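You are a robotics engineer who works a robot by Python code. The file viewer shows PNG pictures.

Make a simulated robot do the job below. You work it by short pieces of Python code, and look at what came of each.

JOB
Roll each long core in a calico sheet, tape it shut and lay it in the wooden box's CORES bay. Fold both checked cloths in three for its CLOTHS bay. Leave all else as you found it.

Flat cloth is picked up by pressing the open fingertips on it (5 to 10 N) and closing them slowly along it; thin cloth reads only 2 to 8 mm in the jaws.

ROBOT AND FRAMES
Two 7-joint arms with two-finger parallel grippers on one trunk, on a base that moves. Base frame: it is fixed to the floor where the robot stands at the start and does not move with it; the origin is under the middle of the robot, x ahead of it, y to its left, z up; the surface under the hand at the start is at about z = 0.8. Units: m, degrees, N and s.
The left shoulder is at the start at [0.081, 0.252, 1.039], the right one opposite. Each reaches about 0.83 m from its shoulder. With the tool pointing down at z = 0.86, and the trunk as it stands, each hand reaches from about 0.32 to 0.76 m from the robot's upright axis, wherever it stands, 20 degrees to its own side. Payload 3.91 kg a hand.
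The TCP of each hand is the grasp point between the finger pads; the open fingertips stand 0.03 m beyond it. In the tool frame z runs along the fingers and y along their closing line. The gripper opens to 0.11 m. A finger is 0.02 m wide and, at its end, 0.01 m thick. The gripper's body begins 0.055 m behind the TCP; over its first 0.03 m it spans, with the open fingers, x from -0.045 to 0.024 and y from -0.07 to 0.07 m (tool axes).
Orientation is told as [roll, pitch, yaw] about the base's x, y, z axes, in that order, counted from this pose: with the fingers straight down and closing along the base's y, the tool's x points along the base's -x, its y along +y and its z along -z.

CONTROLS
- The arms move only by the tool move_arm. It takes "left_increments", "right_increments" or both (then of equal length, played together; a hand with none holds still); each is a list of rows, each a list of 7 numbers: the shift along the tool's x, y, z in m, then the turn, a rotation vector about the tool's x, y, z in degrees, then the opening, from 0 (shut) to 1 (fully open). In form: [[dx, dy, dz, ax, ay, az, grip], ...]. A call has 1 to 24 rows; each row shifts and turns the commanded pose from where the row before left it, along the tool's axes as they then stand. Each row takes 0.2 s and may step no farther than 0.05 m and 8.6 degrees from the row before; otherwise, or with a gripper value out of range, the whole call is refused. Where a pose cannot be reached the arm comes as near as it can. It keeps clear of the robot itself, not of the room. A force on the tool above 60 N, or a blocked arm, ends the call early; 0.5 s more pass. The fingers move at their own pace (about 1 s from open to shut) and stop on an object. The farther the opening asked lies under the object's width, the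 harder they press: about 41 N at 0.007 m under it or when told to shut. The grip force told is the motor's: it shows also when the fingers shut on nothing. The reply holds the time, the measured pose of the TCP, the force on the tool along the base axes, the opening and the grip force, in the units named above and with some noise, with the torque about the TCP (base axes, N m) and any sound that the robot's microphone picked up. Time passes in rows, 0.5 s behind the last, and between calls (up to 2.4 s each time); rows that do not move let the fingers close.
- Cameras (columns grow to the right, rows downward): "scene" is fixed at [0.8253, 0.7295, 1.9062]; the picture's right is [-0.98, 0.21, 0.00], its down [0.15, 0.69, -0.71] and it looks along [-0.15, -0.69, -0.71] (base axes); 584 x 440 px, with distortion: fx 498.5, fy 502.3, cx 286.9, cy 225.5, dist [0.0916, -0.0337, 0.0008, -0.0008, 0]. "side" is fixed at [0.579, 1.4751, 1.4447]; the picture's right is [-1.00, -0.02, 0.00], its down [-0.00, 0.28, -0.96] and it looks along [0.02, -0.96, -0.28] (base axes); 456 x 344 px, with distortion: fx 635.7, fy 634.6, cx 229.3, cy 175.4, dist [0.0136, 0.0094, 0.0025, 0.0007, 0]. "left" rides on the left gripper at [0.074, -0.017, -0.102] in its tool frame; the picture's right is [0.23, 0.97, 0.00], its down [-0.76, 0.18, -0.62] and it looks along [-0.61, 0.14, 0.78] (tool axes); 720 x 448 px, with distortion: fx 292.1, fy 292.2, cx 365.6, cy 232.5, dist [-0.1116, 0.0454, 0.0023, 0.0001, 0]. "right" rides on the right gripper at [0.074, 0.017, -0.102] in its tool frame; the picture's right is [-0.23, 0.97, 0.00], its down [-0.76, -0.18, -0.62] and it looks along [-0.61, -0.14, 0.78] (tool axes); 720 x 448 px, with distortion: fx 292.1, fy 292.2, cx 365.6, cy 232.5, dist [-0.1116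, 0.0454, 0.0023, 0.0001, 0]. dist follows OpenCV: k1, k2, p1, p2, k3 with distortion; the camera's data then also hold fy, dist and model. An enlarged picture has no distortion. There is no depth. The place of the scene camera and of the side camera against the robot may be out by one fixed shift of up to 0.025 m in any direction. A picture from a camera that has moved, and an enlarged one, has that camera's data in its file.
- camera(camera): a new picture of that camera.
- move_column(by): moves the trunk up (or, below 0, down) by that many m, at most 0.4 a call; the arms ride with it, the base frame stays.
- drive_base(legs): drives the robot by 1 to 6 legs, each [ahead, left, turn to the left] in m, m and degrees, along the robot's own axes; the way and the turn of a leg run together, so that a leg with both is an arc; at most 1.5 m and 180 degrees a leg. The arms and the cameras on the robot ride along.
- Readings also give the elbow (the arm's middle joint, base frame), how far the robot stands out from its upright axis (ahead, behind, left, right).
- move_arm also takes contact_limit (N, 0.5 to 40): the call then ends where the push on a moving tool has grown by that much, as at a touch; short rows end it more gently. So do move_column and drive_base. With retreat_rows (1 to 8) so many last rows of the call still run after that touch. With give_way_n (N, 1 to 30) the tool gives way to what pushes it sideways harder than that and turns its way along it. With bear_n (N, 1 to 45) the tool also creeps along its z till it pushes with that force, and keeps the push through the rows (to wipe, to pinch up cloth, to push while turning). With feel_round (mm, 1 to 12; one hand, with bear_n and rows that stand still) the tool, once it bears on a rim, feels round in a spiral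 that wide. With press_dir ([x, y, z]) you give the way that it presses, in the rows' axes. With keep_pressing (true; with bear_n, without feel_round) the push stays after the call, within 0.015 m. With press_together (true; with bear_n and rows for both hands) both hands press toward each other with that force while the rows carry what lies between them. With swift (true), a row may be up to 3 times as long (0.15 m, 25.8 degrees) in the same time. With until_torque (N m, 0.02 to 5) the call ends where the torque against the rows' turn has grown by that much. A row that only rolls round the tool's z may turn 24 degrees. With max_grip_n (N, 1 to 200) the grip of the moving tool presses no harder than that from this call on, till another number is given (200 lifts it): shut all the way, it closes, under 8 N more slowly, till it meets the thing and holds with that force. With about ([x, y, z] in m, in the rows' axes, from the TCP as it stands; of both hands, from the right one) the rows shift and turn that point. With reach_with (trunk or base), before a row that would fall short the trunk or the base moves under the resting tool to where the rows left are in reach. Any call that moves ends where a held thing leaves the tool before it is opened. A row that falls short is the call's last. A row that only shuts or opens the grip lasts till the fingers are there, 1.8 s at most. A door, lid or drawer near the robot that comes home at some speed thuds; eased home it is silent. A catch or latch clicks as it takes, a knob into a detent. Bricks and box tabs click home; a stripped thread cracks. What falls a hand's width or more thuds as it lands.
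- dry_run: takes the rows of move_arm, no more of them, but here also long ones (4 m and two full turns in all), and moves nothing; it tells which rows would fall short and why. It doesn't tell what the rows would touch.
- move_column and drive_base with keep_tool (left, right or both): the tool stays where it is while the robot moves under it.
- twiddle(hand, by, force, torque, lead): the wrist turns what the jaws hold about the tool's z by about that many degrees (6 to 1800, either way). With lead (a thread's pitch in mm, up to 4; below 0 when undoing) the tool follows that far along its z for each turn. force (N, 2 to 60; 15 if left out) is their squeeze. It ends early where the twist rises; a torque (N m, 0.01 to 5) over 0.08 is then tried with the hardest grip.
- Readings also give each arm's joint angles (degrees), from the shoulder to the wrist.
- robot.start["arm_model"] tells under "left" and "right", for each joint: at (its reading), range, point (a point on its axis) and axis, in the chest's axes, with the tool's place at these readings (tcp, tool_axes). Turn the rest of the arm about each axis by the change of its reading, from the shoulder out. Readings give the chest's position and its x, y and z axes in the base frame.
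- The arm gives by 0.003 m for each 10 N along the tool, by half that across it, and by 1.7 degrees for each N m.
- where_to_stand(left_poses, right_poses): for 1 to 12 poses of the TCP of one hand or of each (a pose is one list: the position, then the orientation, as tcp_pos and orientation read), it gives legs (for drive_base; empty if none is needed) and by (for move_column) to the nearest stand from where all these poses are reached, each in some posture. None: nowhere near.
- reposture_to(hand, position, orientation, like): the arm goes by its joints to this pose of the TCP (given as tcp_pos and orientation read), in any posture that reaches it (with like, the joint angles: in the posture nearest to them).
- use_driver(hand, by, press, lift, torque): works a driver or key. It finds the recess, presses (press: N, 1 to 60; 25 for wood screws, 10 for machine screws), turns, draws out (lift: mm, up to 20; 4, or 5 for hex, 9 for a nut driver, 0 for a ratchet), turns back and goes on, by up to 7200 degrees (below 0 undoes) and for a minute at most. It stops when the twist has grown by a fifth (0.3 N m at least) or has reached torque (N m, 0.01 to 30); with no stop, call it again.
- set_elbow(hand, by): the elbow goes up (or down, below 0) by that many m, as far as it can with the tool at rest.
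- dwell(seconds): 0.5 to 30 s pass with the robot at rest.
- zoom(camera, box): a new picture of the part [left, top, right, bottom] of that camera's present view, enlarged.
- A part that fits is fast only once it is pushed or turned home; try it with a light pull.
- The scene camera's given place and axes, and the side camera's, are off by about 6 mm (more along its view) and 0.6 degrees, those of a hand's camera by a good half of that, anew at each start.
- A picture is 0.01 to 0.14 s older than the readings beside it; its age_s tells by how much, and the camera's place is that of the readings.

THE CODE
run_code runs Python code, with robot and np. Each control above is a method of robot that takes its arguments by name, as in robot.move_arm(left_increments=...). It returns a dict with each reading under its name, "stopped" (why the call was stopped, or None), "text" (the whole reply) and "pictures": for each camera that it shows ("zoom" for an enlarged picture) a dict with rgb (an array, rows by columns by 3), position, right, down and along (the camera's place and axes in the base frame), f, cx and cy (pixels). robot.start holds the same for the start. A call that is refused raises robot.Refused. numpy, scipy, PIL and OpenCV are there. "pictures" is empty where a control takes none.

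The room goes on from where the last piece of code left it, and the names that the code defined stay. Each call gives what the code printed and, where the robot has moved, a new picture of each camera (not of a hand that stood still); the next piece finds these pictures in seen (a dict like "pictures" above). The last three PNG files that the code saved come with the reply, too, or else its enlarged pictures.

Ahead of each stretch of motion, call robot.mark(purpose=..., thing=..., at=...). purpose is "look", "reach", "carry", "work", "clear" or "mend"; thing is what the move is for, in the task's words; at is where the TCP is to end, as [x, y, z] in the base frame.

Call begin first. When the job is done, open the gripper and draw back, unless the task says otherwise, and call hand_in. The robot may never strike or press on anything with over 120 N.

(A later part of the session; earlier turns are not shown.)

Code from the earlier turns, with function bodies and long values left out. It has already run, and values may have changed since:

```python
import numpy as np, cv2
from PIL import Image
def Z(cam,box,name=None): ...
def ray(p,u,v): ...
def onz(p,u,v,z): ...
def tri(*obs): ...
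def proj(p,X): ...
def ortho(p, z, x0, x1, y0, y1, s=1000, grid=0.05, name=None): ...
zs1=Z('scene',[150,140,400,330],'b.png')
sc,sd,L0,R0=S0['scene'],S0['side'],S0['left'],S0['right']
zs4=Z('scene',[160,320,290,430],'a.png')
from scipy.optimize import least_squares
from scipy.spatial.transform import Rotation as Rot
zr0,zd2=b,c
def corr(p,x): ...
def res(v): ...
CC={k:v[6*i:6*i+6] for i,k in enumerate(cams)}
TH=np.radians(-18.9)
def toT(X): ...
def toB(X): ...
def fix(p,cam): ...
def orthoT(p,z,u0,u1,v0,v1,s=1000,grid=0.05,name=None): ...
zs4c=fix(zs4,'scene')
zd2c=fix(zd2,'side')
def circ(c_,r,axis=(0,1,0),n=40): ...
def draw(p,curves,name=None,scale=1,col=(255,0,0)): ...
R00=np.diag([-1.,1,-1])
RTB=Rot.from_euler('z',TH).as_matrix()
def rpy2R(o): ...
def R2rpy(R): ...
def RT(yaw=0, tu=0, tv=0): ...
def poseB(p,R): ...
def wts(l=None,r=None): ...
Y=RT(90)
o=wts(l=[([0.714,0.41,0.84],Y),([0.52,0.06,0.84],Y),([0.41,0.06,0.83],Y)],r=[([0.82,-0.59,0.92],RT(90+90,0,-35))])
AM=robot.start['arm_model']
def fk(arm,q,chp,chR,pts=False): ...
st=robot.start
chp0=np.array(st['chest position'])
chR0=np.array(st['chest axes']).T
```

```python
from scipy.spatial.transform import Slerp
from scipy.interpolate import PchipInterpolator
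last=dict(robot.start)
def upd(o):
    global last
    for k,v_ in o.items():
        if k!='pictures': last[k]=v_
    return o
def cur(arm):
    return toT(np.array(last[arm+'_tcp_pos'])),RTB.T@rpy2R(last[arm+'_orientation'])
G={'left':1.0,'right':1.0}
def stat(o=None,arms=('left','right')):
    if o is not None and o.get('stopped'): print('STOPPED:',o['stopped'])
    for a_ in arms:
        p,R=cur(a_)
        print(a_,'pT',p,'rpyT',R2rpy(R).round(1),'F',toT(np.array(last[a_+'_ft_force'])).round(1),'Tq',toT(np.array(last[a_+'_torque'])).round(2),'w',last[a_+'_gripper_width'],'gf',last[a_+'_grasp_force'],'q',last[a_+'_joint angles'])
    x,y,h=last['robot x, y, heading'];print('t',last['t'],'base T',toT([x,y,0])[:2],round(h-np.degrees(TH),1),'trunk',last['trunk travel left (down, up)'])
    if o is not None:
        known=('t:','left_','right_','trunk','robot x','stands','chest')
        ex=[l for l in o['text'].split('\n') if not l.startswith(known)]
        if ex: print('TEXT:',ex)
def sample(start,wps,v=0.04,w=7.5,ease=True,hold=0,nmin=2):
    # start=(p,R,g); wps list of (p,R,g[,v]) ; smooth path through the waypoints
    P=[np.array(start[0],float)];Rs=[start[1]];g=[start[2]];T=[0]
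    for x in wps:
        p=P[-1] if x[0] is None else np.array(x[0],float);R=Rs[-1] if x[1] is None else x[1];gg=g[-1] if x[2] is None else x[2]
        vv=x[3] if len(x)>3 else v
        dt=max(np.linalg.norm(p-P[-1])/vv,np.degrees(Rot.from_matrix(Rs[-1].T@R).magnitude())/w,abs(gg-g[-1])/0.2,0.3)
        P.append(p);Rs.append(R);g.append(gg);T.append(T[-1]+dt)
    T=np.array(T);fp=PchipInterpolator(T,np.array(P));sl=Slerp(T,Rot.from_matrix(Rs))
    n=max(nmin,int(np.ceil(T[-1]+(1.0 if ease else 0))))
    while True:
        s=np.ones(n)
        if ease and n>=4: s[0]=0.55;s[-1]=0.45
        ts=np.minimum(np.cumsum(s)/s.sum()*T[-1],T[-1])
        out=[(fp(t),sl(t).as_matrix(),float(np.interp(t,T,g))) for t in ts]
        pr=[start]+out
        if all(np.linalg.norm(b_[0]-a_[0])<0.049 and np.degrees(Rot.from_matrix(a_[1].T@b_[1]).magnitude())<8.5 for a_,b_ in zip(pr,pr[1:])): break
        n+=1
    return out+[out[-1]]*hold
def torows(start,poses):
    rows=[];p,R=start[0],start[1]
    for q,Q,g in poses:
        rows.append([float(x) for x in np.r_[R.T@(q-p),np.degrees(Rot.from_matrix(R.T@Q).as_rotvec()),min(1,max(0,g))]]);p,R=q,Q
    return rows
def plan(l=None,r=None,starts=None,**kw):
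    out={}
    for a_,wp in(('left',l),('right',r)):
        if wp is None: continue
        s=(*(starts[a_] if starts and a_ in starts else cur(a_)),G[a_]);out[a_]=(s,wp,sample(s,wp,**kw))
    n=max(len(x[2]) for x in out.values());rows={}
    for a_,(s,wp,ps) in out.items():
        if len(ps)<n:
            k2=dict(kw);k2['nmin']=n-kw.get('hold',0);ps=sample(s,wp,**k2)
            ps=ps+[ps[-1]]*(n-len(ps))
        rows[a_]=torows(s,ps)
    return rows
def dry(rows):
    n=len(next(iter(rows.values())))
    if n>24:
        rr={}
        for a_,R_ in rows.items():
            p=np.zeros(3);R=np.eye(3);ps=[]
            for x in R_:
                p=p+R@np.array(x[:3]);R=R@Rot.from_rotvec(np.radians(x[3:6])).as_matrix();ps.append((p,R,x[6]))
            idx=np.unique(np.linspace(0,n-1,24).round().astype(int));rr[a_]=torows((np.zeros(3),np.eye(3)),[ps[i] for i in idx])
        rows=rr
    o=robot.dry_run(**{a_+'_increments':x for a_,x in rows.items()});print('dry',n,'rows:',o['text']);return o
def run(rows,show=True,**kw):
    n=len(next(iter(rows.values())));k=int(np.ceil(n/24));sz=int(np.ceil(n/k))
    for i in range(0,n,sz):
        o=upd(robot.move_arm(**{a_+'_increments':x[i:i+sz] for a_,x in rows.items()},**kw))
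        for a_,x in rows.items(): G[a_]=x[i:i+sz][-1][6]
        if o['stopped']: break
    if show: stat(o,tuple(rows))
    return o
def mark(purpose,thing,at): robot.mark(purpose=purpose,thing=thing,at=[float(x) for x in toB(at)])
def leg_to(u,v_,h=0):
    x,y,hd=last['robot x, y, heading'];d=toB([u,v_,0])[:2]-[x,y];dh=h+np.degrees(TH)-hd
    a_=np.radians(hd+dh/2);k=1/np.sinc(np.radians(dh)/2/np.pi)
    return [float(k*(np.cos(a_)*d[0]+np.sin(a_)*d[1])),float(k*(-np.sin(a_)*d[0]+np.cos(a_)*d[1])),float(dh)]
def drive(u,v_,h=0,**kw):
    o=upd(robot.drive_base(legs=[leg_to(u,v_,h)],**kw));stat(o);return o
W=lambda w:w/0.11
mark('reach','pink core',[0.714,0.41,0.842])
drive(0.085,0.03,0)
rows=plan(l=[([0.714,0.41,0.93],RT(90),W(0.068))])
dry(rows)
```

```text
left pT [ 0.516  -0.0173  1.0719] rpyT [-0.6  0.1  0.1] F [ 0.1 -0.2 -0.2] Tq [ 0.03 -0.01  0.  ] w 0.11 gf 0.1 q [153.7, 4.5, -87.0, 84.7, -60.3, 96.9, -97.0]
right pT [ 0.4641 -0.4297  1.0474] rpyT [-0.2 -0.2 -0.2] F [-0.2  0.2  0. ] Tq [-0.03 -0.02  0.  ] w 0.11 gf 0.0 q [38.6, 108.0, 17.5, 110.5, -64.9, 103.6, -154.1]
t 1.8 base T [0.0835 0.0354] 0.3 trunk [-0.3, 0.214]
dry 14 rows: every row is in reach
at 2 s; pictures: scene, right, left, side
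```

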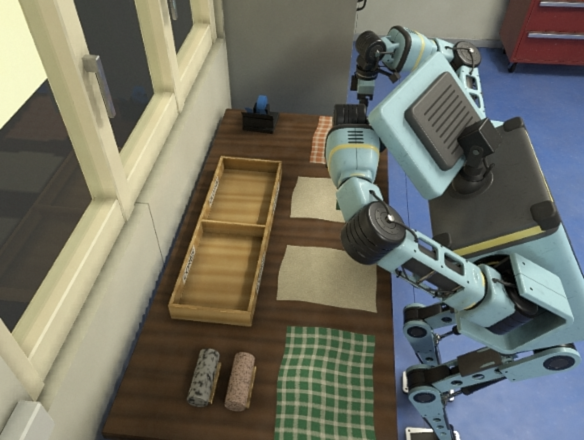

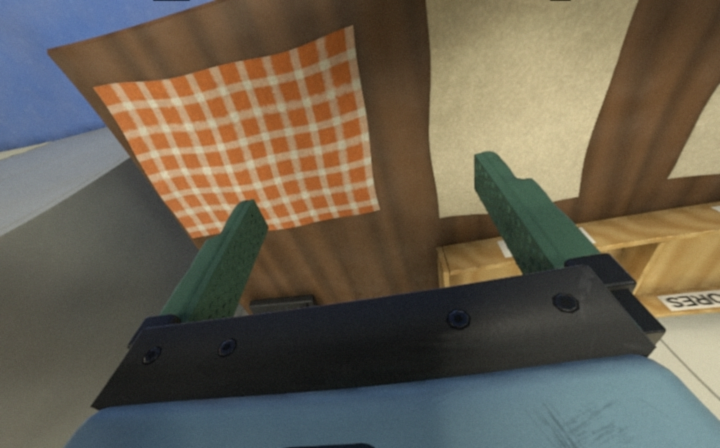

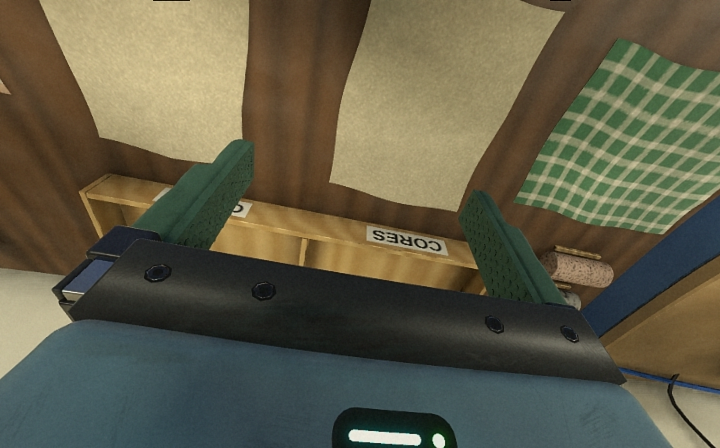

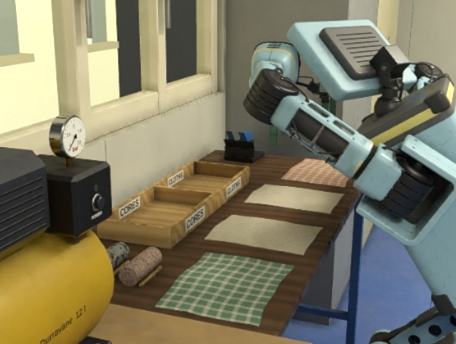

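```python
L1,R1=seen['left'],seen['right']
print('A_farR',toT(onz(L1,330,182,0.801)),'A_farL',toT(onz(L1,461,211,0.801)),'B_farR',toT(onz(R1,440,218,0.801)),'O_farL',toT(onz(R1,379,210,0.801)),'O_nearL',toT(onz(R1,353,26,0.801)),'O_nearR',toT(onz(R1,94,87,0.801)))
rows=plan(l=[([0.70,0.38,0.97],RT(82),W(0.07)),([0.714,0.41,0.91],RT(90),W(0.068))])
dry(rows)
o=run(rows)
```

```text
A_farR [ 0.6525 -0.0403  0.801 ] A_farL [0.6543 0.1646 0.801 ] B_farR [ 0.6603 -0.3633  0.801 ] O_farL [ 0.6261 -0.4484  0.801 ] O_nearL [ 0.3993 -0.4278  0.801 ] O_nearR [ 0.3811 -0.7312  0.801 ]
dry 15 rows: every row is in reach
left pT [0.7144 0.4098 0.9098] rpyT [-0.1  0.  89.8] F [ 0.  -0.1 -0.1] Tq [ 0.02 -0.    0.  ] w 0.069 gf 0.0 q [139.0, 43.7, -106.8, 67.0, -77.5, 88.8, -68.8]
t 5.2 base T [0.0837 0.0354] 0.2 trunk [-0.3, 0.214]
TEXT: ["left joints allow a turn about the tool's z of: [100.0, -250.0]"]
at 5 s; pictures: scene, left, side
```

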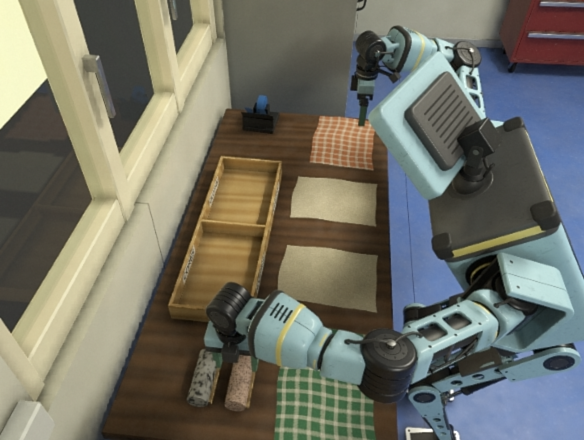

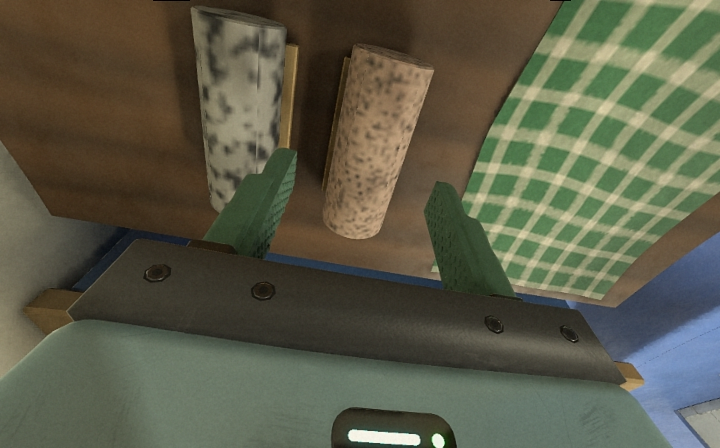

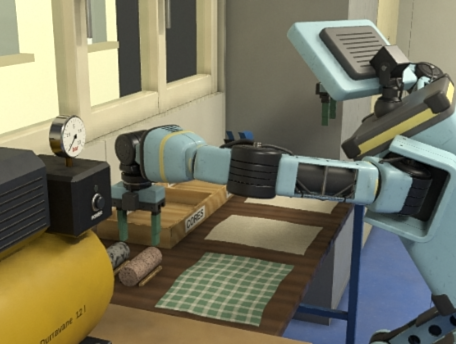

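```python
def tips(arm,w=None,pose=None):
    p,R=pose or cur(arm);w=last[arm+'_gripper_width'] if w is None else w;C_=[]
    for s in(1,-1):
        pts=np.array([[.01,s*w/2,.03],[.01,s*(w/2+.01),.03],[-.01,s*(w/2+.01),.03],[-.01,s*w/2,.03],[.01,s*w/2,.03],[.01,s*w/2,-.02]])
        C_.append(p+pts@R.T)
    return C_
L2=seen['left']
cs=tips('left')
for u in(0.714,0.799):
    cs+=[circ([u,0.35,0.825],0.024),circ([u,0.47,0.825],0.024)]
draw(L2,cs,'a.png',scale=2)
```

```text
at 5 s; pictures: a.png
```

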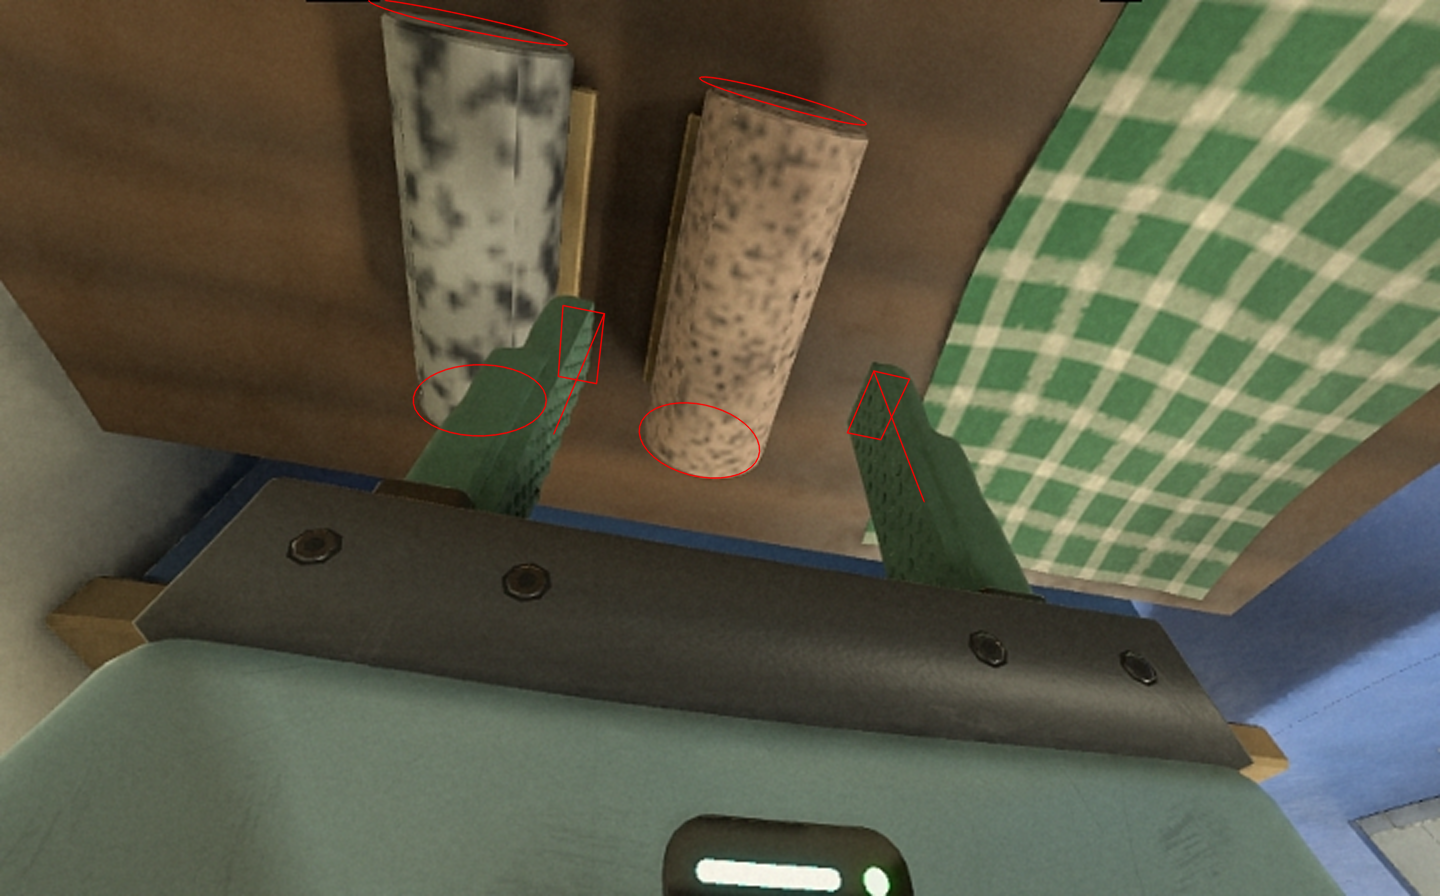

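```python
mark('reach','pink core',[0.712,0.413,0.842])
rows=plan(l=[([0.712,0.413,0.842],RT(90),W(0.068))],v=0.022)
rows['left']+=[[0,0,0,0,0,0,W(0.036)]]
o=run(rows)
if not o['stopped'] and 0.04<last['left_gripper_width']<0.055:
    mark('carry','pink core',[0.515,0.058,0.846])
    rows=plan(l=[([0.708,0.41,0.90],None,None,0.03),([0.62,0.30,0.925],None,None),([0.525,0.09,0.90],None,None),([0.515,0.058,0.858],RT(90),None,0.025)])
    dry(rows);o=run(rows)
```

```text
left pT [0.7114 0.4125 0.8422] rpyT [ 0.  -0.2 90.3] F [-1.4 -0.   0.3] Tq [ 0.   -0.01 -0.02] w 0.0473 gf 40.8 q [134.0, 44.6, -110.0, 69.0, -78.6, 81.0, -67.7]
t 7.1 base T [0.0837 0.0354] 0.2 trunk [-0.3, 0.214]
TEXT: ["left joints allow a turn about the tool's z of: [100.0, -240.0]"]
dry 15 rows: every row is in reach
left pT [0.5144 0.0593 0.8602] rpyT [-0.2  0.2 90. ] F [ 0.   0.  -5.4] Tq [-0.02  0.02  0.01] w 0.0473 gf 40.6 q [140.8, 17.3, -106.2, 110.3, -78.2, 74.2, -1.0]
t 10.6 base T [0.0838 0.0355] 0.2 trunk [-0.3, 0.214]
TEXT: ["left joints allow a turn about the tool's z of: [170.0, -190.0]"]
at 11 s; pictures: scene, left, side
```

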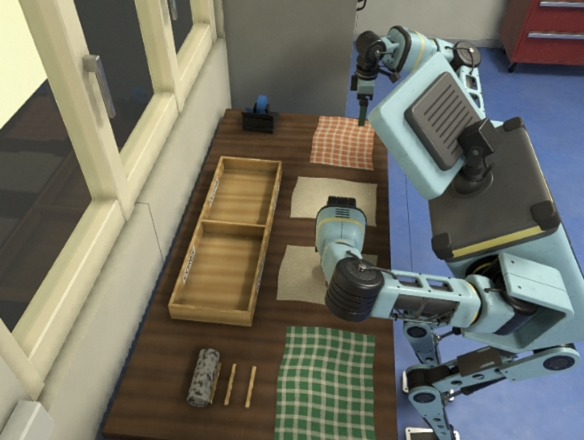

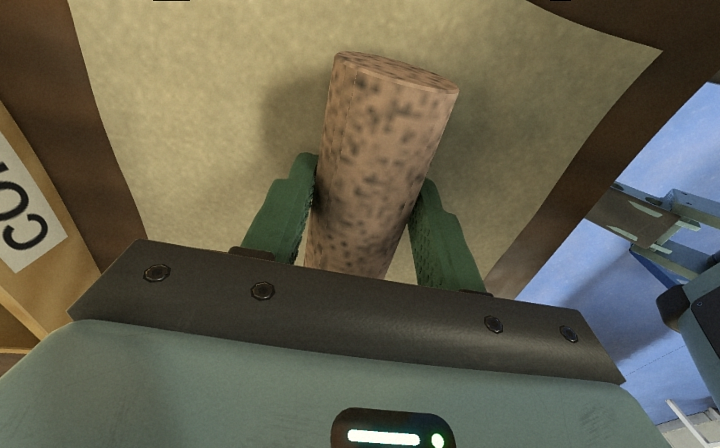

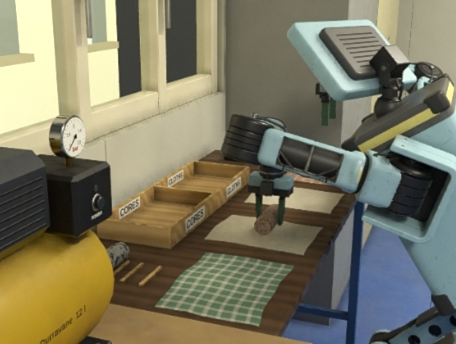

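```python
L3=seen['left']
print('A_nearR',toT(onz(L3,664,50,0.801)),'edge',toT(onz(L3,527,1,0.801)),'far edge',toT(onz(L3,100,130,0.801)),toT(onz(L3,146,235,0.801)))
print('core end',toT(onz(L3,397,74,0.842)))
rows=plan(l=[([0.515,0.057,0.840],RT(90),None)],v=0.003,ease=False)
o=run(rows,contact_limit=4.0)
zz=Z('side',[200,180,330,278],'a.png')
```

```text
A_nearR [ 0.3873 -0.0345  0.801 ] edge [ 0.4628 -0.0362  0.801 ] far edge [0.6712 0.0715 0.801 ] [0.6626 0.1503 0.801 ]
core end [0.5163 0.0022 0.842 ]
STOPPED: stopped in row 7 (left hand): the force on the tool changed by as much as was asked; the commanded pose now lies on the row's line, as far along as the tool got
left pT [0.5157 0.0572 0.8429] rpyT [ 0.3  0.2 90. ] F [ 0.2 -0.  -5. ] Tq [-0.    0.04  0.  ] w 0.0473 gf 41.0 q [138.8, 16.6, -107.2, 109.5, -79.7, 73.2, -1.0]
t 12.6 base T [0.0838 0.0355] 0.2 trunk [-0.3, 0.214]
TEXT: ["left joints allow a turn about the tool's z of: [170.0, -190.0]", "stopped in row 7 (left hand): the force on the tool changed by as much as was asked; the commanded pose now lies on the row's line, as far along as the tool got"]
at 13 s; pictures: scene, left, side, a.png
```

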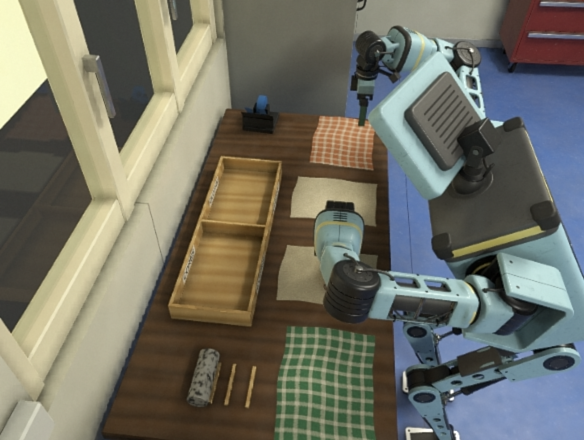

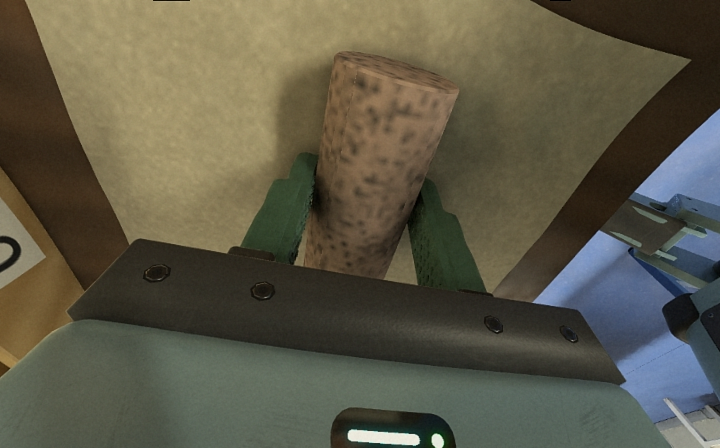

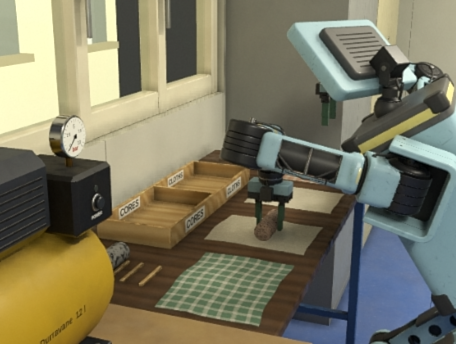

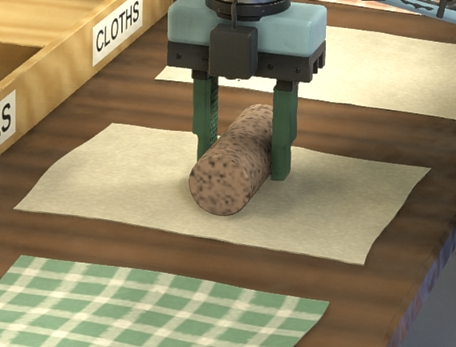

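```python
p,R=cur('left')
rows=plan(l=[(p+[0,0,-0.0015],RT(90),None)],ease=False)
rows['left']+=[[0,0,0,0,0,0,W(0.047)],[0,0,0,0,0,0,W(0.052)],[0,0,0,0,0,0,W(0.062)]]
o=run(rows)
mark('reach','far edge of the calico sheet',[0.640,0.058,0.832])
rows=plan(l=[([0.517,0.057,0.885],RT(90),W(0.062),0.025),([0.56,0.058,0.90],RT(90),W(0.05)),([0.632,0.058,0.875],RT(90),W(0.036)),([0.640,0.058,0.845],RT(90),W(0.036),0.02)],v=0.03)
o=run(rows)
zz=Z('side',[200,180,330,278],'a.png')
draw(seen['left'],tips('left'),'b.png',scale=2)
```

```text
left pT [0.5147 0.0569 0.8412] rpyT [-0.2 -0.2 90. ] F [0.  0.  0.1] Tq [0. 0. 0.] w 0.0617 gf 0.1 q [138.9, 16.3, -107.5, 109.8, -80.3, 73.2, -0.3]
t 13.9 base T [0.0838 0.0355] 0.2 trunk [-0.3, 0.214]
TEXT: ["left joints allow a turn about the tool's z of: [170.0, -190.0]"]
left pT [0.6405 0.0576 0.8451] rpyT [ 0.2  0.  89.9] F [ 0.1  0.1 -0.1] Tq [-0.02  0.    0.01] w 0.0361 gf 0.1 q [134.2, 11.3, -106.0, 80.4, -77.1, 78.4, -23.9]
t 16.2 base T [0.0838 0.0355] 0.2 trunk [-0.3, 0.214]
TEXT: ["left joints allow a turn about the tool's z of: [150.0, -210.0]"]
at 16 s; pictures: scene, left, side, a.png, b.png
```

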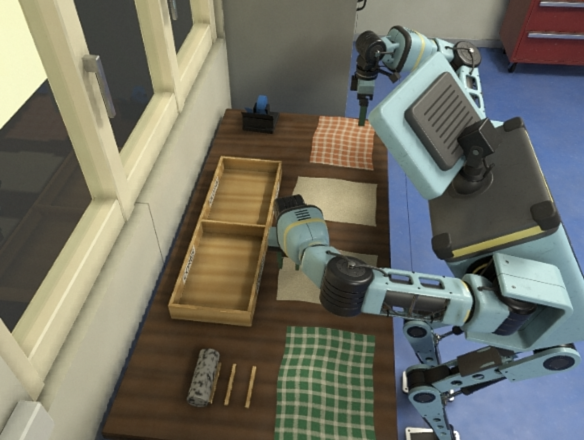

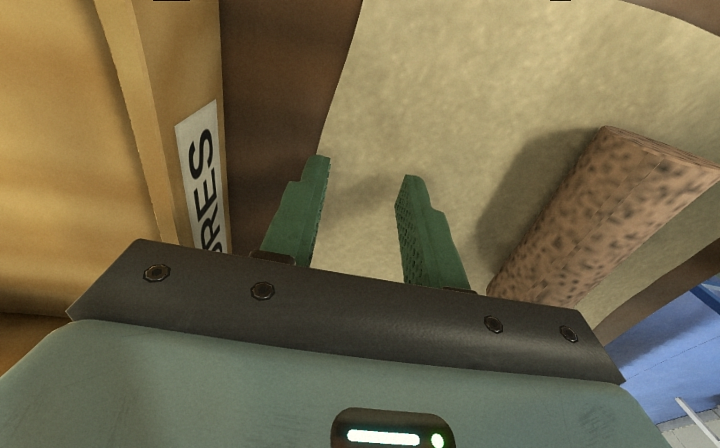

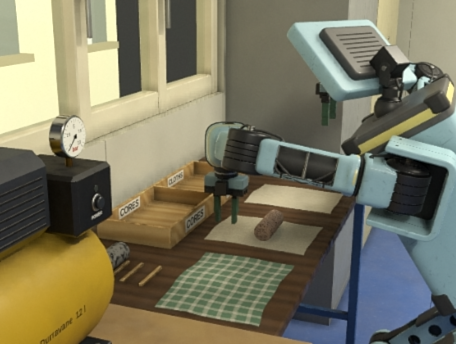

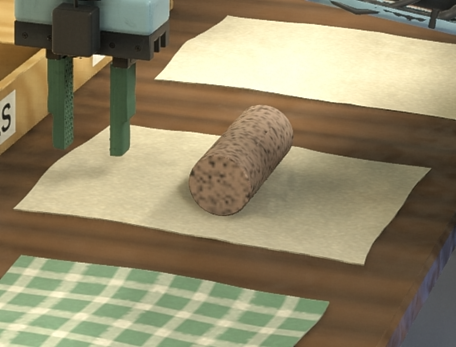

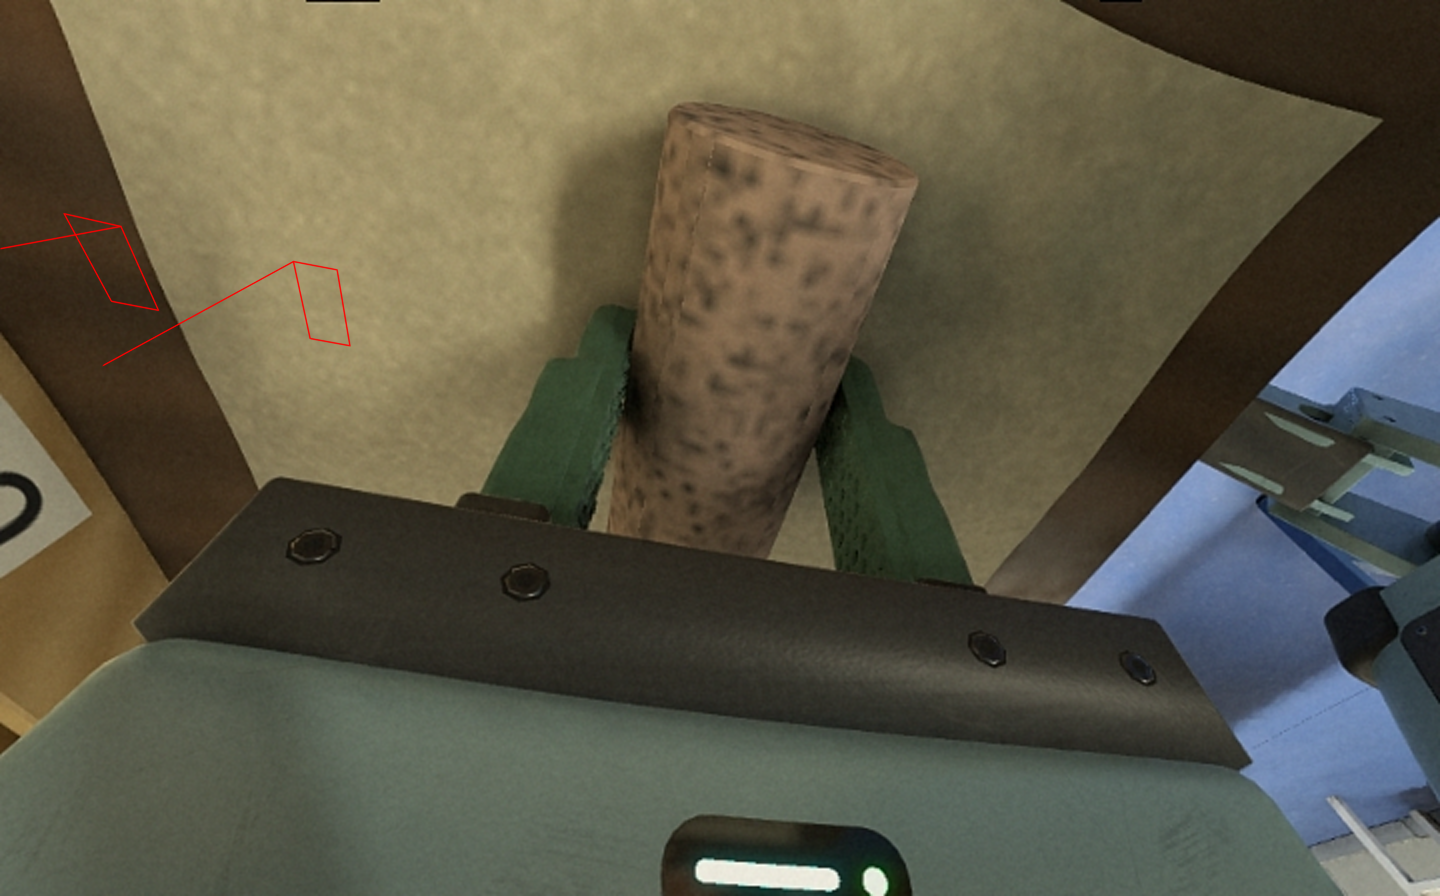

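```python
L4=seen['left']
print([toT(onz(L4,*x,0.801)) for x in[(362,1),(334,95),(317,152)]])
def pinch(arm,dvec,w0,force=7.0,zmin=0.824,n=9):
    # go down to touch, then close along the cloth while the hand shifts by dvec
    p,R=cur(arm)
    rows=plan(**{arm[0]:[([p[0],p[1],zmin],R,None)]},v=0.003,ease=False)
    o=run(rows,contact_limit=4.0)
    p,R=cur(arm);d=R.T@np.array(dvec,float)/n
    rr=[[0,0,0,0,0,0,W(w0)]]*3+[[*d,0,0,0,W(w0*(1-(i+1)/n))] for i in range(n)]+[[0,0,0,0,0,0,0]]*2
    return run({arm:[[float(x) for x in r_] for r_ in rr]},bear_n=force)
o=pinch('left',[-0.016,0,0],0.036)
zz=Z('side',[200,180,330,278],'a.png')
zl=Z('left',[240,60,500,260],'b.png')
```

```text
[array([ 0.6602, -0.0195,  0.801 ]), array([0.6649, 0.0196, 0.801 ]), array([0.6688, 0.05  , 0.801 ])]
STOPPED: stopped in row 7 (left hand): the force on the tool changed by as much as was asked; the commanded pose now lies on the row's line, as far along as the tool got
left pT [0.6405 0.0582 0.8326] rpyT [ 0.1  0.  90. ] F [0.  0.  0.8] Tq [ 0.01 -0.04  0.01] w 0.0361 gf 0.0 q [133.0, 11.3, -106.5, 80.4, -78.1, 77.4, -23.7]
t 18.1 base T [0.0838 0.0355] 0.2 trunk [-0.3, 0.215]
TEXT: ["left joints allow a turn about the tool's z of: [150.0, -200.0]", "stopped in row 7 (left hand): the force on the tool changed by as much as was asked; the commanded pose now lies on the row's line, as far along as the tool got"]
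left pT [0.6251 0.0576 0.8321] rpyT [-0.2  0.2 90. ] F [ 1.7 -0.5  5.3] Tq [-0.   -0.05  0.  ] w 0.0021 gf 15.4 q [133.5, 12.5, -106.5, 84.9, -79.0, 76.5, -20.4]
t 21.1 base T [0.0838 0.0355] 0.2 trunk [-0.3, 0.215]
TEXT: ["left joints allow a turn about the tool's z of: [150.0, -210.0]"]
at 21 s; pictures: scene, left, side, a.png, b.png
```

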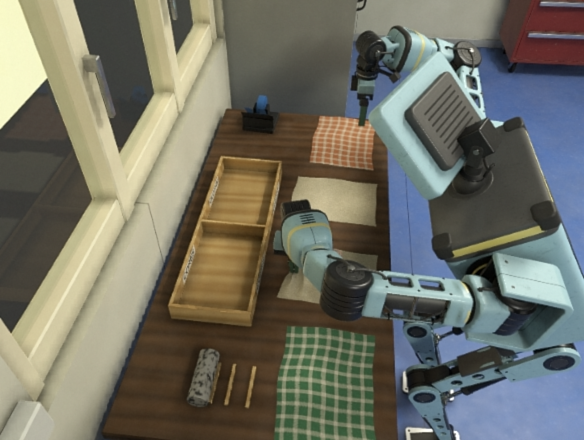

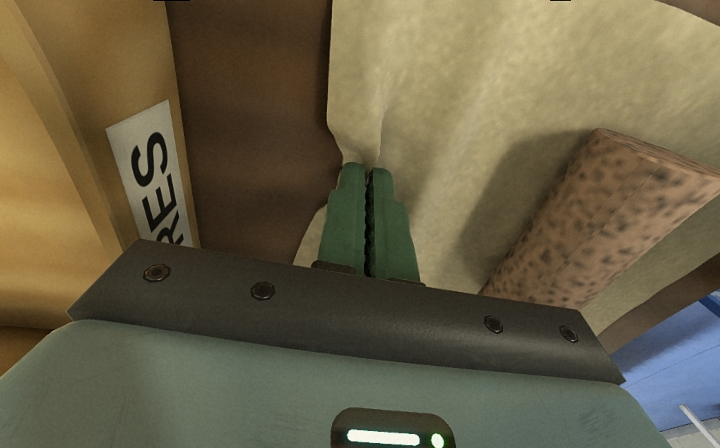

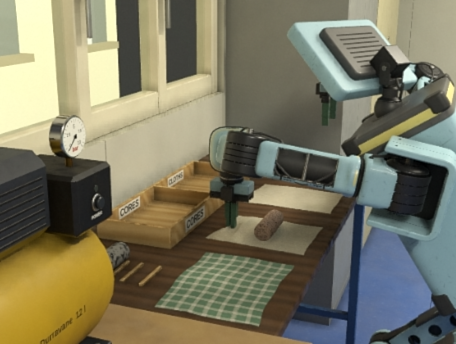

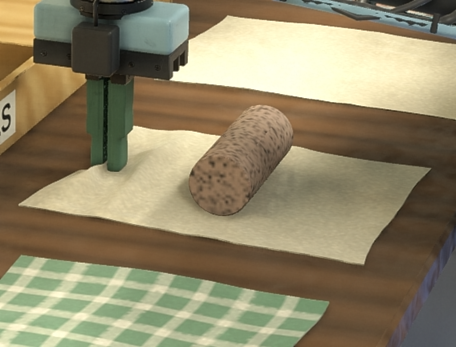

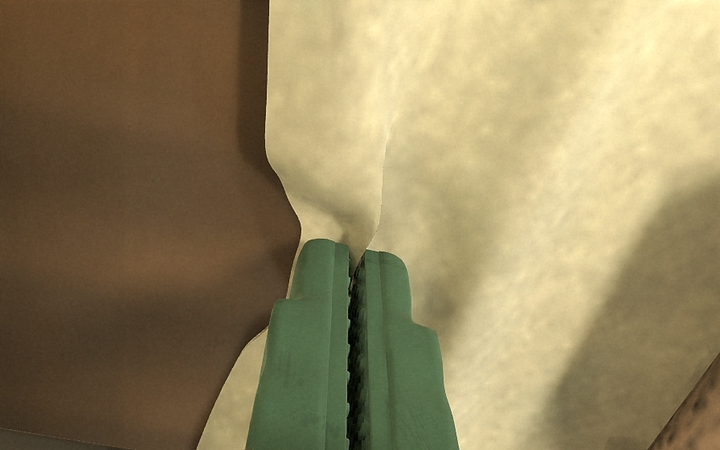

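```python
def tipwp(tip,R,g=None,v=None):
    x=(np.array(tip,float)-0.03*R[:,2],R,g);return x+(v,) if v else x
def invol(uc,zc,r,l0,th):
    t=np.radians(th);l=l0-r*t
    return uc+r*np.sin(t)+l*np.cos(t),zc-r*np.cos(t)+l*np.sin(t)
def drape_wps(uc,vc,l0,ths,leans):
    return [tipwp([invol(uc,0.8265,0.0255,l0,th)[0],vc,invol(uc,0.8265,0.0255,l0,th)[1]],RT(90,ln)) for th,ln in zip(ths,leans)]
ths=[12,30,55,80,110,140,170,195];leans=[0,0,3,8,17,27,36,42]
wp=drape_wps(0.516,0.058,0.108,ths,leans)
for x in wp: print(x[0]+0.03*x[1][:,2])
dry(plan(l=wp,v=0.015,w=5))
mark('work','calico sheet',wp[-1][0])
rows=plan(l=wp[:5],v=0.015,w=5)
o=run(rows)
zz=Z('side',[200,180,330,278],'a.png')
```

```text
[0.6217 0.058  0.8229]
[0.6107 0.058  0.8517]
[0.5848 0.058  0.8803]
[0.5537 0.058  0.8934]
[0.5198 0.058  0.8907]
[0.4974 0.058  0.8754]
[0.4886 0.058  0.8572]
[0.4889 0.058  0.8456]
dry 18 rows: every row is in reach
left pT [0.5108 0.0586 0.9167] rpyT [-16.5  -0.3  90. ] F [0.2 0.4 0.3] Tq [-0.04  0.04 -0.02] w 0.0021 gf 15.1 q [149.1, 17.4, -103.3, 119.5, -87.5, 76.8, 10.6]
t 24.2 base T [0.0838 0.0355] 0.2 trunk [-0.3, 0.215]
TEXT: ["left joints allow a turn about the tool's z of: [180.0, -160.0]"]
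at 24 s; pictures: scene, left, side, a.png
```

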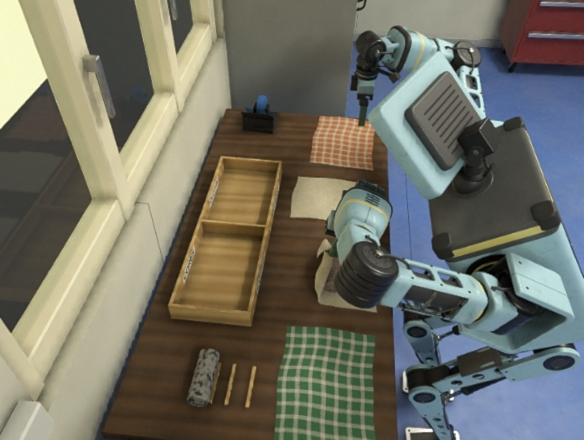

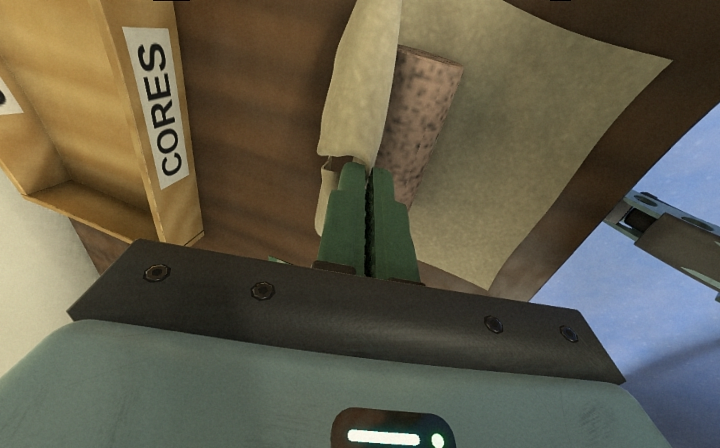

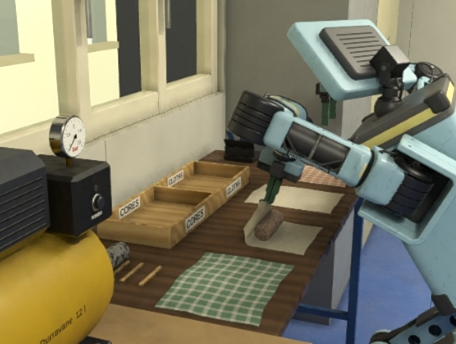

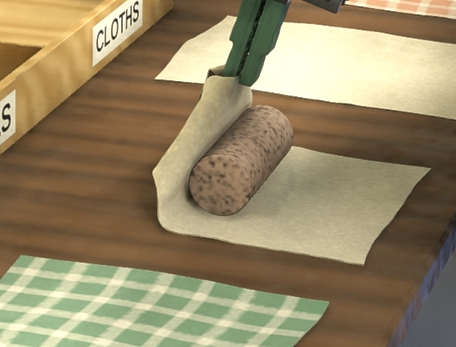

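```python
ths=[140,170,195];leans=[30,42,50]
wp=drape_wps(0.516,0.058,0.113,ths,leans)
for x in wp: print(x[0]+0.03*x[1][:,2])
rows=plan(l=wp,v=0.012,w=5)
d=dry(rows)
if 'every row' in d['text']:
    o=run(rows)
    zz=Z('side',[200,180,330,278],'a.png')
```

```text
[0.4936 0.058  0.8786]
[0.4837 0.058  0.8581]
[0.4841 0.058  0.8443]
dry 8 rows: every row is in reach
left pT [0.4605 0.0584 0.8638] rpyT [-50.2   0.1  89.7] F [0.9 0.  0.5] Tq [ 0.01  0.14 -0.01] w 0.0021 gf 15.2 q [149.9, -1.6, -117.1, 140.1, -125.2, 92.6, 56.3]
t 27.3 base T [0.0838 0.0355] 0.2 trunk [-0.3, 0.215]
TEXT: ["left joints allow a turn about the tool's z of: [40.0, -130.0]"]
at 27 s; pictures: scene, left, side, a.png
```

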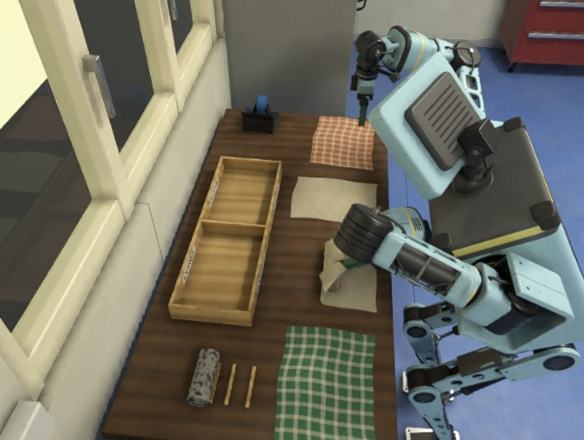

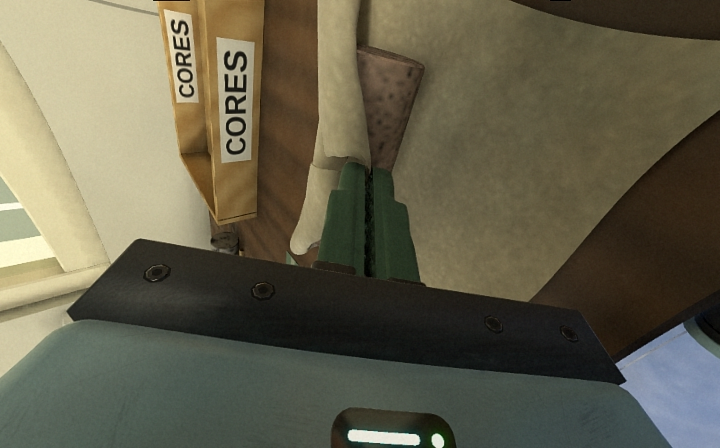

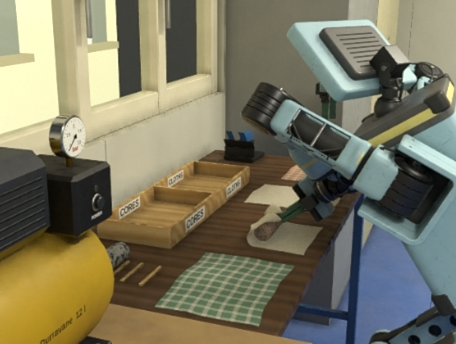

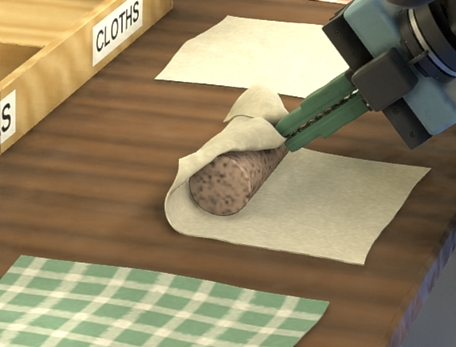

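```python
z1=Z('side',[235,195,305,248],'a.png')
z2=Z('scene',[295,225,395,315],'b.png')
z3=Z('left',[220,0,520,280],'c.png')
```

```text
at 27 s; pictures: a.png, b.png, c.png
```

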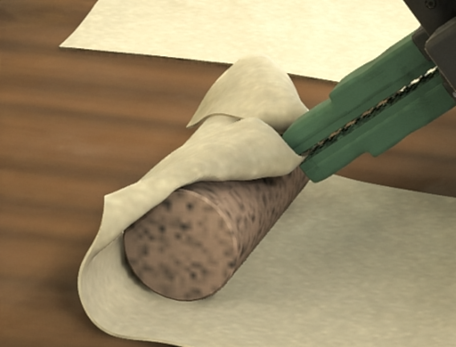

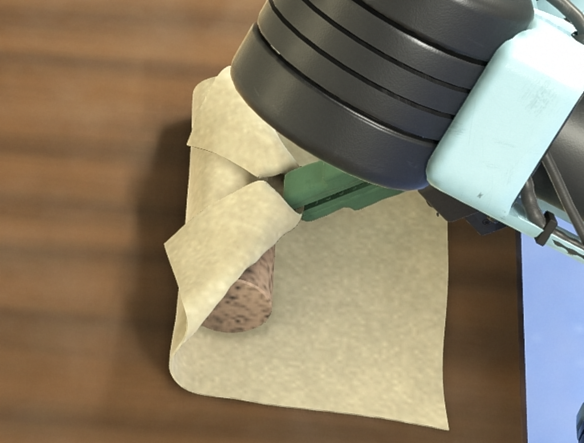

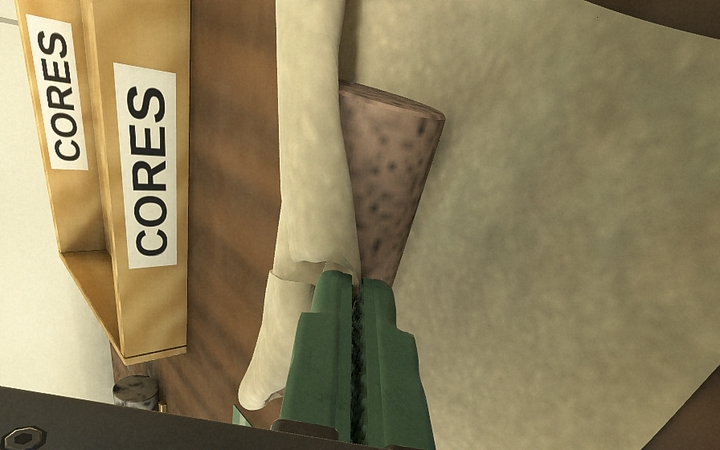

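```python
def campath(uc,zc,r_out,r_roll,w,ph0,ph1,lean0=0,lean1=0,step=12.0,dirn=-1,tw=0.010,span=None):
    # fingertip path (tip centre u,z, lean, roll angle) that rolls a cylinder toward dirn*u without slip.
    # ph: contact angle from the top, positive toward the rolling direction
    ys=np.r_[np.linspace(-w/2-tw,-w/2,41),np.linspace(w/2,w/2+tw,41)] if span is None else np.linspace(-span/2,span/2,81)
    def pts(T,ln):
        l=np.radians(ln);return T+np.outer(ys,[np.cos(l),np.sin(l)])
    def go(tot):
        C=np.array([uc,zc]);a=np.radians(ph0);P=C+r_out*np.array([dirn*np.sin(a),np.cos(a)])
        l=np.radians(lean0);y0=ys[0] if dirn<0 else ys[-1];T=P-y0*np.array([np.cos(l),np.sin(l)]);ln=lean0;out=[];psi=0
        while True:
            Q=pts(T,ln);d=np.linalg.norm(Q-C,axis=1);i=d.argmin();n=(Q[i]-C)/d[i];T=T+n*(r_out-d[i]);P=C+n*r_out
            ph=np.degrees(np.arctan2(dirn*n[0],n[1]));out.append((T[0],T[1],ln,psi,C[0],ph))
            lastedge=(i==len(ys)-1) if dirn<0 else (i==0)
            if (lastedge and ph>=ph1) or psi>400: break
            dp=np.radians(0.5);psi+=0.5
            C2=C+[dirn*r_roll*dp,0];a=np.radians(ph)+dp;P2=C2+r_out*np.array([dirn*np.sin(a),np.cos(a)])
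            ln2=lean0+(lean1-lean0)*min(1,psi/tot);dl=np.radians(ln2-ln);M=np.array([[np.cos(dl),-np.sin(dl)],[np.sin(dl),np.cos(dl)]])
            T=P2+M@(T-P);C=C2;ln=ln2
        return np.array(out)
    o_=go(180);o_=go(o_[-1,3]);n=int(np.ceil(o_[-1,3]/step));return o_[np.linspace(0,len(o_)-1,n+1).round().astype(int)]
cp=campath(0.516,0.8266,0.0255,0.025,0.02,-45,40,-12,0)
print(cp)
t0=[cp[0,0],0.058,cp[0,1]]
wpr=[([0.55,-0.20,1.01],RT(50,-5),W(0.05)),tipwp(np.array(t0)+[0.012,-0.01,0.075],RT(90,-12),W(0.02)),tipwp(np.array(t0)+[0.008,0,0.04],RT(90,-12),W(0.02),0.02)]
d=dry(plan(r=wpr+[tipwp(t0,RT(90,-12))]))
print(toT(np.array(last['left_elbow'])))
```

```text
[[  0.5536   0.8405 -12.       0.       0.516  -45.    ]
 [  0.5443   0.8441 -11.1841  12.       0.5108 -33.    ]
 [  0.5348   0.8467 -10.4023  23.5      0.5057 -21.5   ]
 [  0.5244   0.8484  -9.5864  35.5      0.5005  -9.5   ]
 [  0.5144   0.8495  -8.8045  47.       0.4955  -8.6729]
 [  0.5039   0.8504  -7.9887  59.       0.4903  -7.9075]
 [  0.4938   0.8508  -7.2068  70.5      0.4852   3.0308]
 [  0.4833   0.8501  -6.3909  82.5      0.48    15.0308]
 [  0.4736   0.8516  -5.6091  94.       0.475  -19.7073]
 [  0.4632   0.8527  -4.7932 106.       0.4697  -7.7073]
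 [  0.4531   0.853   -4.0113 117.5      0.4647  -4.0715]
 [  0.4425   0.8531  -3.1955 129.5      0.4595  -3.3061]
 [  0.4324   0.8529  -2.4136 141.       0.4545   4.8235]
 [  0.4219   0.8516  -1.5977 153.       0.4492  16.8235]
 [  0.4121   0.8493  -0.8159 164.5      0.4442  28.3235]
 [  0.4025   0.846    0.     176.5      0.439   40.3235]]
dry 18 rows: right hand would fall short: row 10, 11, 12, 13, 14, 15 (row 10: joint 2, 7 at its end (1 is at the shoulder); short by 0.005 m and 1.0 degrees; another posture of the arm reaches the last pose; with reach_with the robot looks for a place from which the rows are in reach)
[0.4684 0.249  1.173 ]
at 27 s; pictures: scene, side
```

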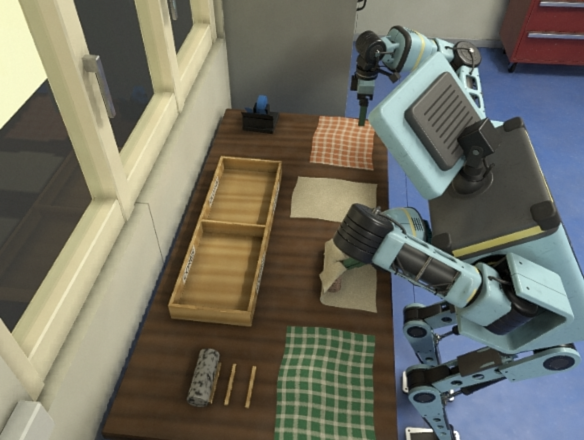

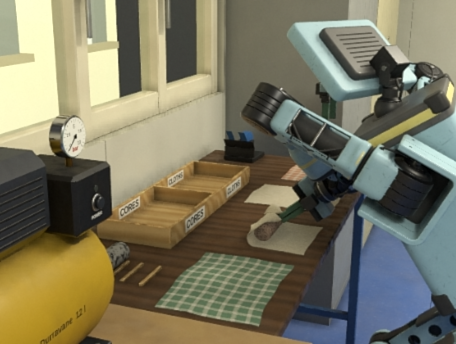

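```python
def chest():
    return toT(np.array(last['chest position'])),RTB.T@np.array(last['chest axes']).T
def ik(arm,p,R,q0,ch=None,wq=0.002,qref=None):
    chp,chR=ch or chest();rg=np.array(AM[arm]['range'],float);qr=np.array(q0 if qref is None else qref,float)
    def f(q):
        pp,RR=fk(arm,q,chp,chR);return np.r_[(pp-p)*100,Rot.from_matrix(R.T@RR).as_rotvec()*20,wq*(q-qr)]
    s=least_squares(f,np.clip(q0,rg[:,0]+2.1,rg[:,1]-2.1),bounds=(rg[:,0]+2,rg[:,1]-2))
    return s.x,np.linalg.norm(s.fun[:6])
def showq(arm,q,ch=None):
    chp,chR=ch or chest();p,R,P=fk(arm,q,chp,chR,True);return 'q %s elbow %s wrist %s tcp %s lean %.0f'%(np.round(q),P[3].round(3),P[5].round(3),p.round(3),np.degrees(np.arccos(-R[2,2])))
print(chest())
qr=np.array(last['right_joint angles'])
for yaw in(90,-90):
  for q0 in([140,15,106,80,78,77,20],[140,15,106,80,78,77,-160],[140,15,106,80,78,77,160],[100,30,80,80,60,77,-100],[-40,146,-70,80,78,77,-160],[140,15,106,80,-102,-77,-160],[140,15,106,80,-102,-77,20]):
    q,e=ik('right',np.array([0.57,0.0,0.96]),RT(yaw,-10),q0);print(yaw,round(e,3),showq('right',q))
print('left',showq('left',last['left_joint angles']))
```

```text
(array([0.1487, 0.0326, 1.0495]), array([[ 0.8326, -0.0025,  0.5538],
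       [ 0.002 ,  1.    ,  0.0015],
       [-0.5538, -0.0001,  0.8327]]))
90 13.552 q [134. -21. 145.   4.  50. 113. 112.] elbow [ 0.482 -0.115  1.071] wrist [0.762 0.    1.13 ] tcp [0.699 0.017 0.951] lean 20
90 13.552 q [134. -21. 145.   4.  50. 113. 112.] elbow [ 0.482 -0.115  1.071] wrist [0.762 0.    1.13 ] tcp [0.699 0.017 0.951] lean 20
90 13.552 q [134. -21. 145.   4.  50. 113. 112.] elbow [ 0.482 -0.115  1.071] wrist [0.762 0.    1.13 ] tcp [0.699 0.017 0.951] lean 20
90 13.552 q [134. -21. 145.   4.  50. 113. 112.] elbow [ 0.482 -0.115  1.071] wrist [0.762 0.    1.13 ] tcp [0.699 0.017 0.951] lean 20
90 7.865 q [-42. 145.  90. 108. -68.  81. 164.] elbow [ 0.447 -0.385  1.109] wrist [ 0.563 -0.1    1.138] tcp [ 0.549 -0.053  0.955] lean 15
90 13.55 q [ 134.  -21.  145.    4. -130. -113.  -68.] elbow [ 0.482 -0.115  1.071] wrist [0.762 0.001 1.13 ] tcp [0.699 0.017 0.951] lean 20
90 26.885 q [168. -21. 145. 119. -97. -85. 170.] elbow [ 0.409 -0.116  1.243] wrist [ 0.532 -0.311  1.037] tcp [ 0.553 -0.18   0.901] lean 44
-90 26.894 q [168. -21. 145. 119.  83.  85. 170.] elbow [ 0.409 -0.116  1.243] wrist [ 0.532 -0.311  1.037] tcp [ 0.553 -0.18   0.901] lean 44
-90 13.545 q [134. -21. 145.   4.  50. 113. -68.] elbow [ 0.482 -0.115  1.071] wrist [0.762 0.    1.13 ] tcp [0.699 0.017 0.951] lean 20
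-90 26.894 q [168. -21. 145. 119.  83.  85. 170.] elbow [ 0.409 -0.116  1.243] wrist [ 0.532 -0.311  1.037] tcp [ 0.553 -0.18   0.901] lean 44
-90 13.545 q [134. -21. 145.   4.  50. 113. -68.] elbow [ 0.482 -0.115  1.071] wrist [0.762 0.    1.13 ] tcp [0.699 0.017 0.951] lean 20
-90 7.868 q [-42. 145.  90. 108. -68.  81. -16.] elbow [ 0.447 -0.385  1.109] wrist [ 0.563 -0.1    1.138] tcp [ 0.549 -0.053  0.955] lean 15
-90 13.544 q [ 134.  -21.  145.    4. -130. -113.  112.] elbow [ 0.482 -0.115  1.071] wrist [0.762 0.001 1.13 ] tcp [0.699 0.017 0.951] lean 20
-90 13.544 q [ 134.  -21.  145.    4. -130. -113.  112.] elbow [ 0.482 -0.115  1.071] wrist [0.762 0.001 1.13 ] tcp [0.699 0.017 0.951] lean 20
left q [ 150.   -2. -117.  140. -125.   93.   56.] elbow [0.468 0.249 1.173] wrist [0.315 0.059 0.985] tcp [0.46  0.058 0.863] lean 50
at 27 s; pictures: none, as the robot has not moved
```

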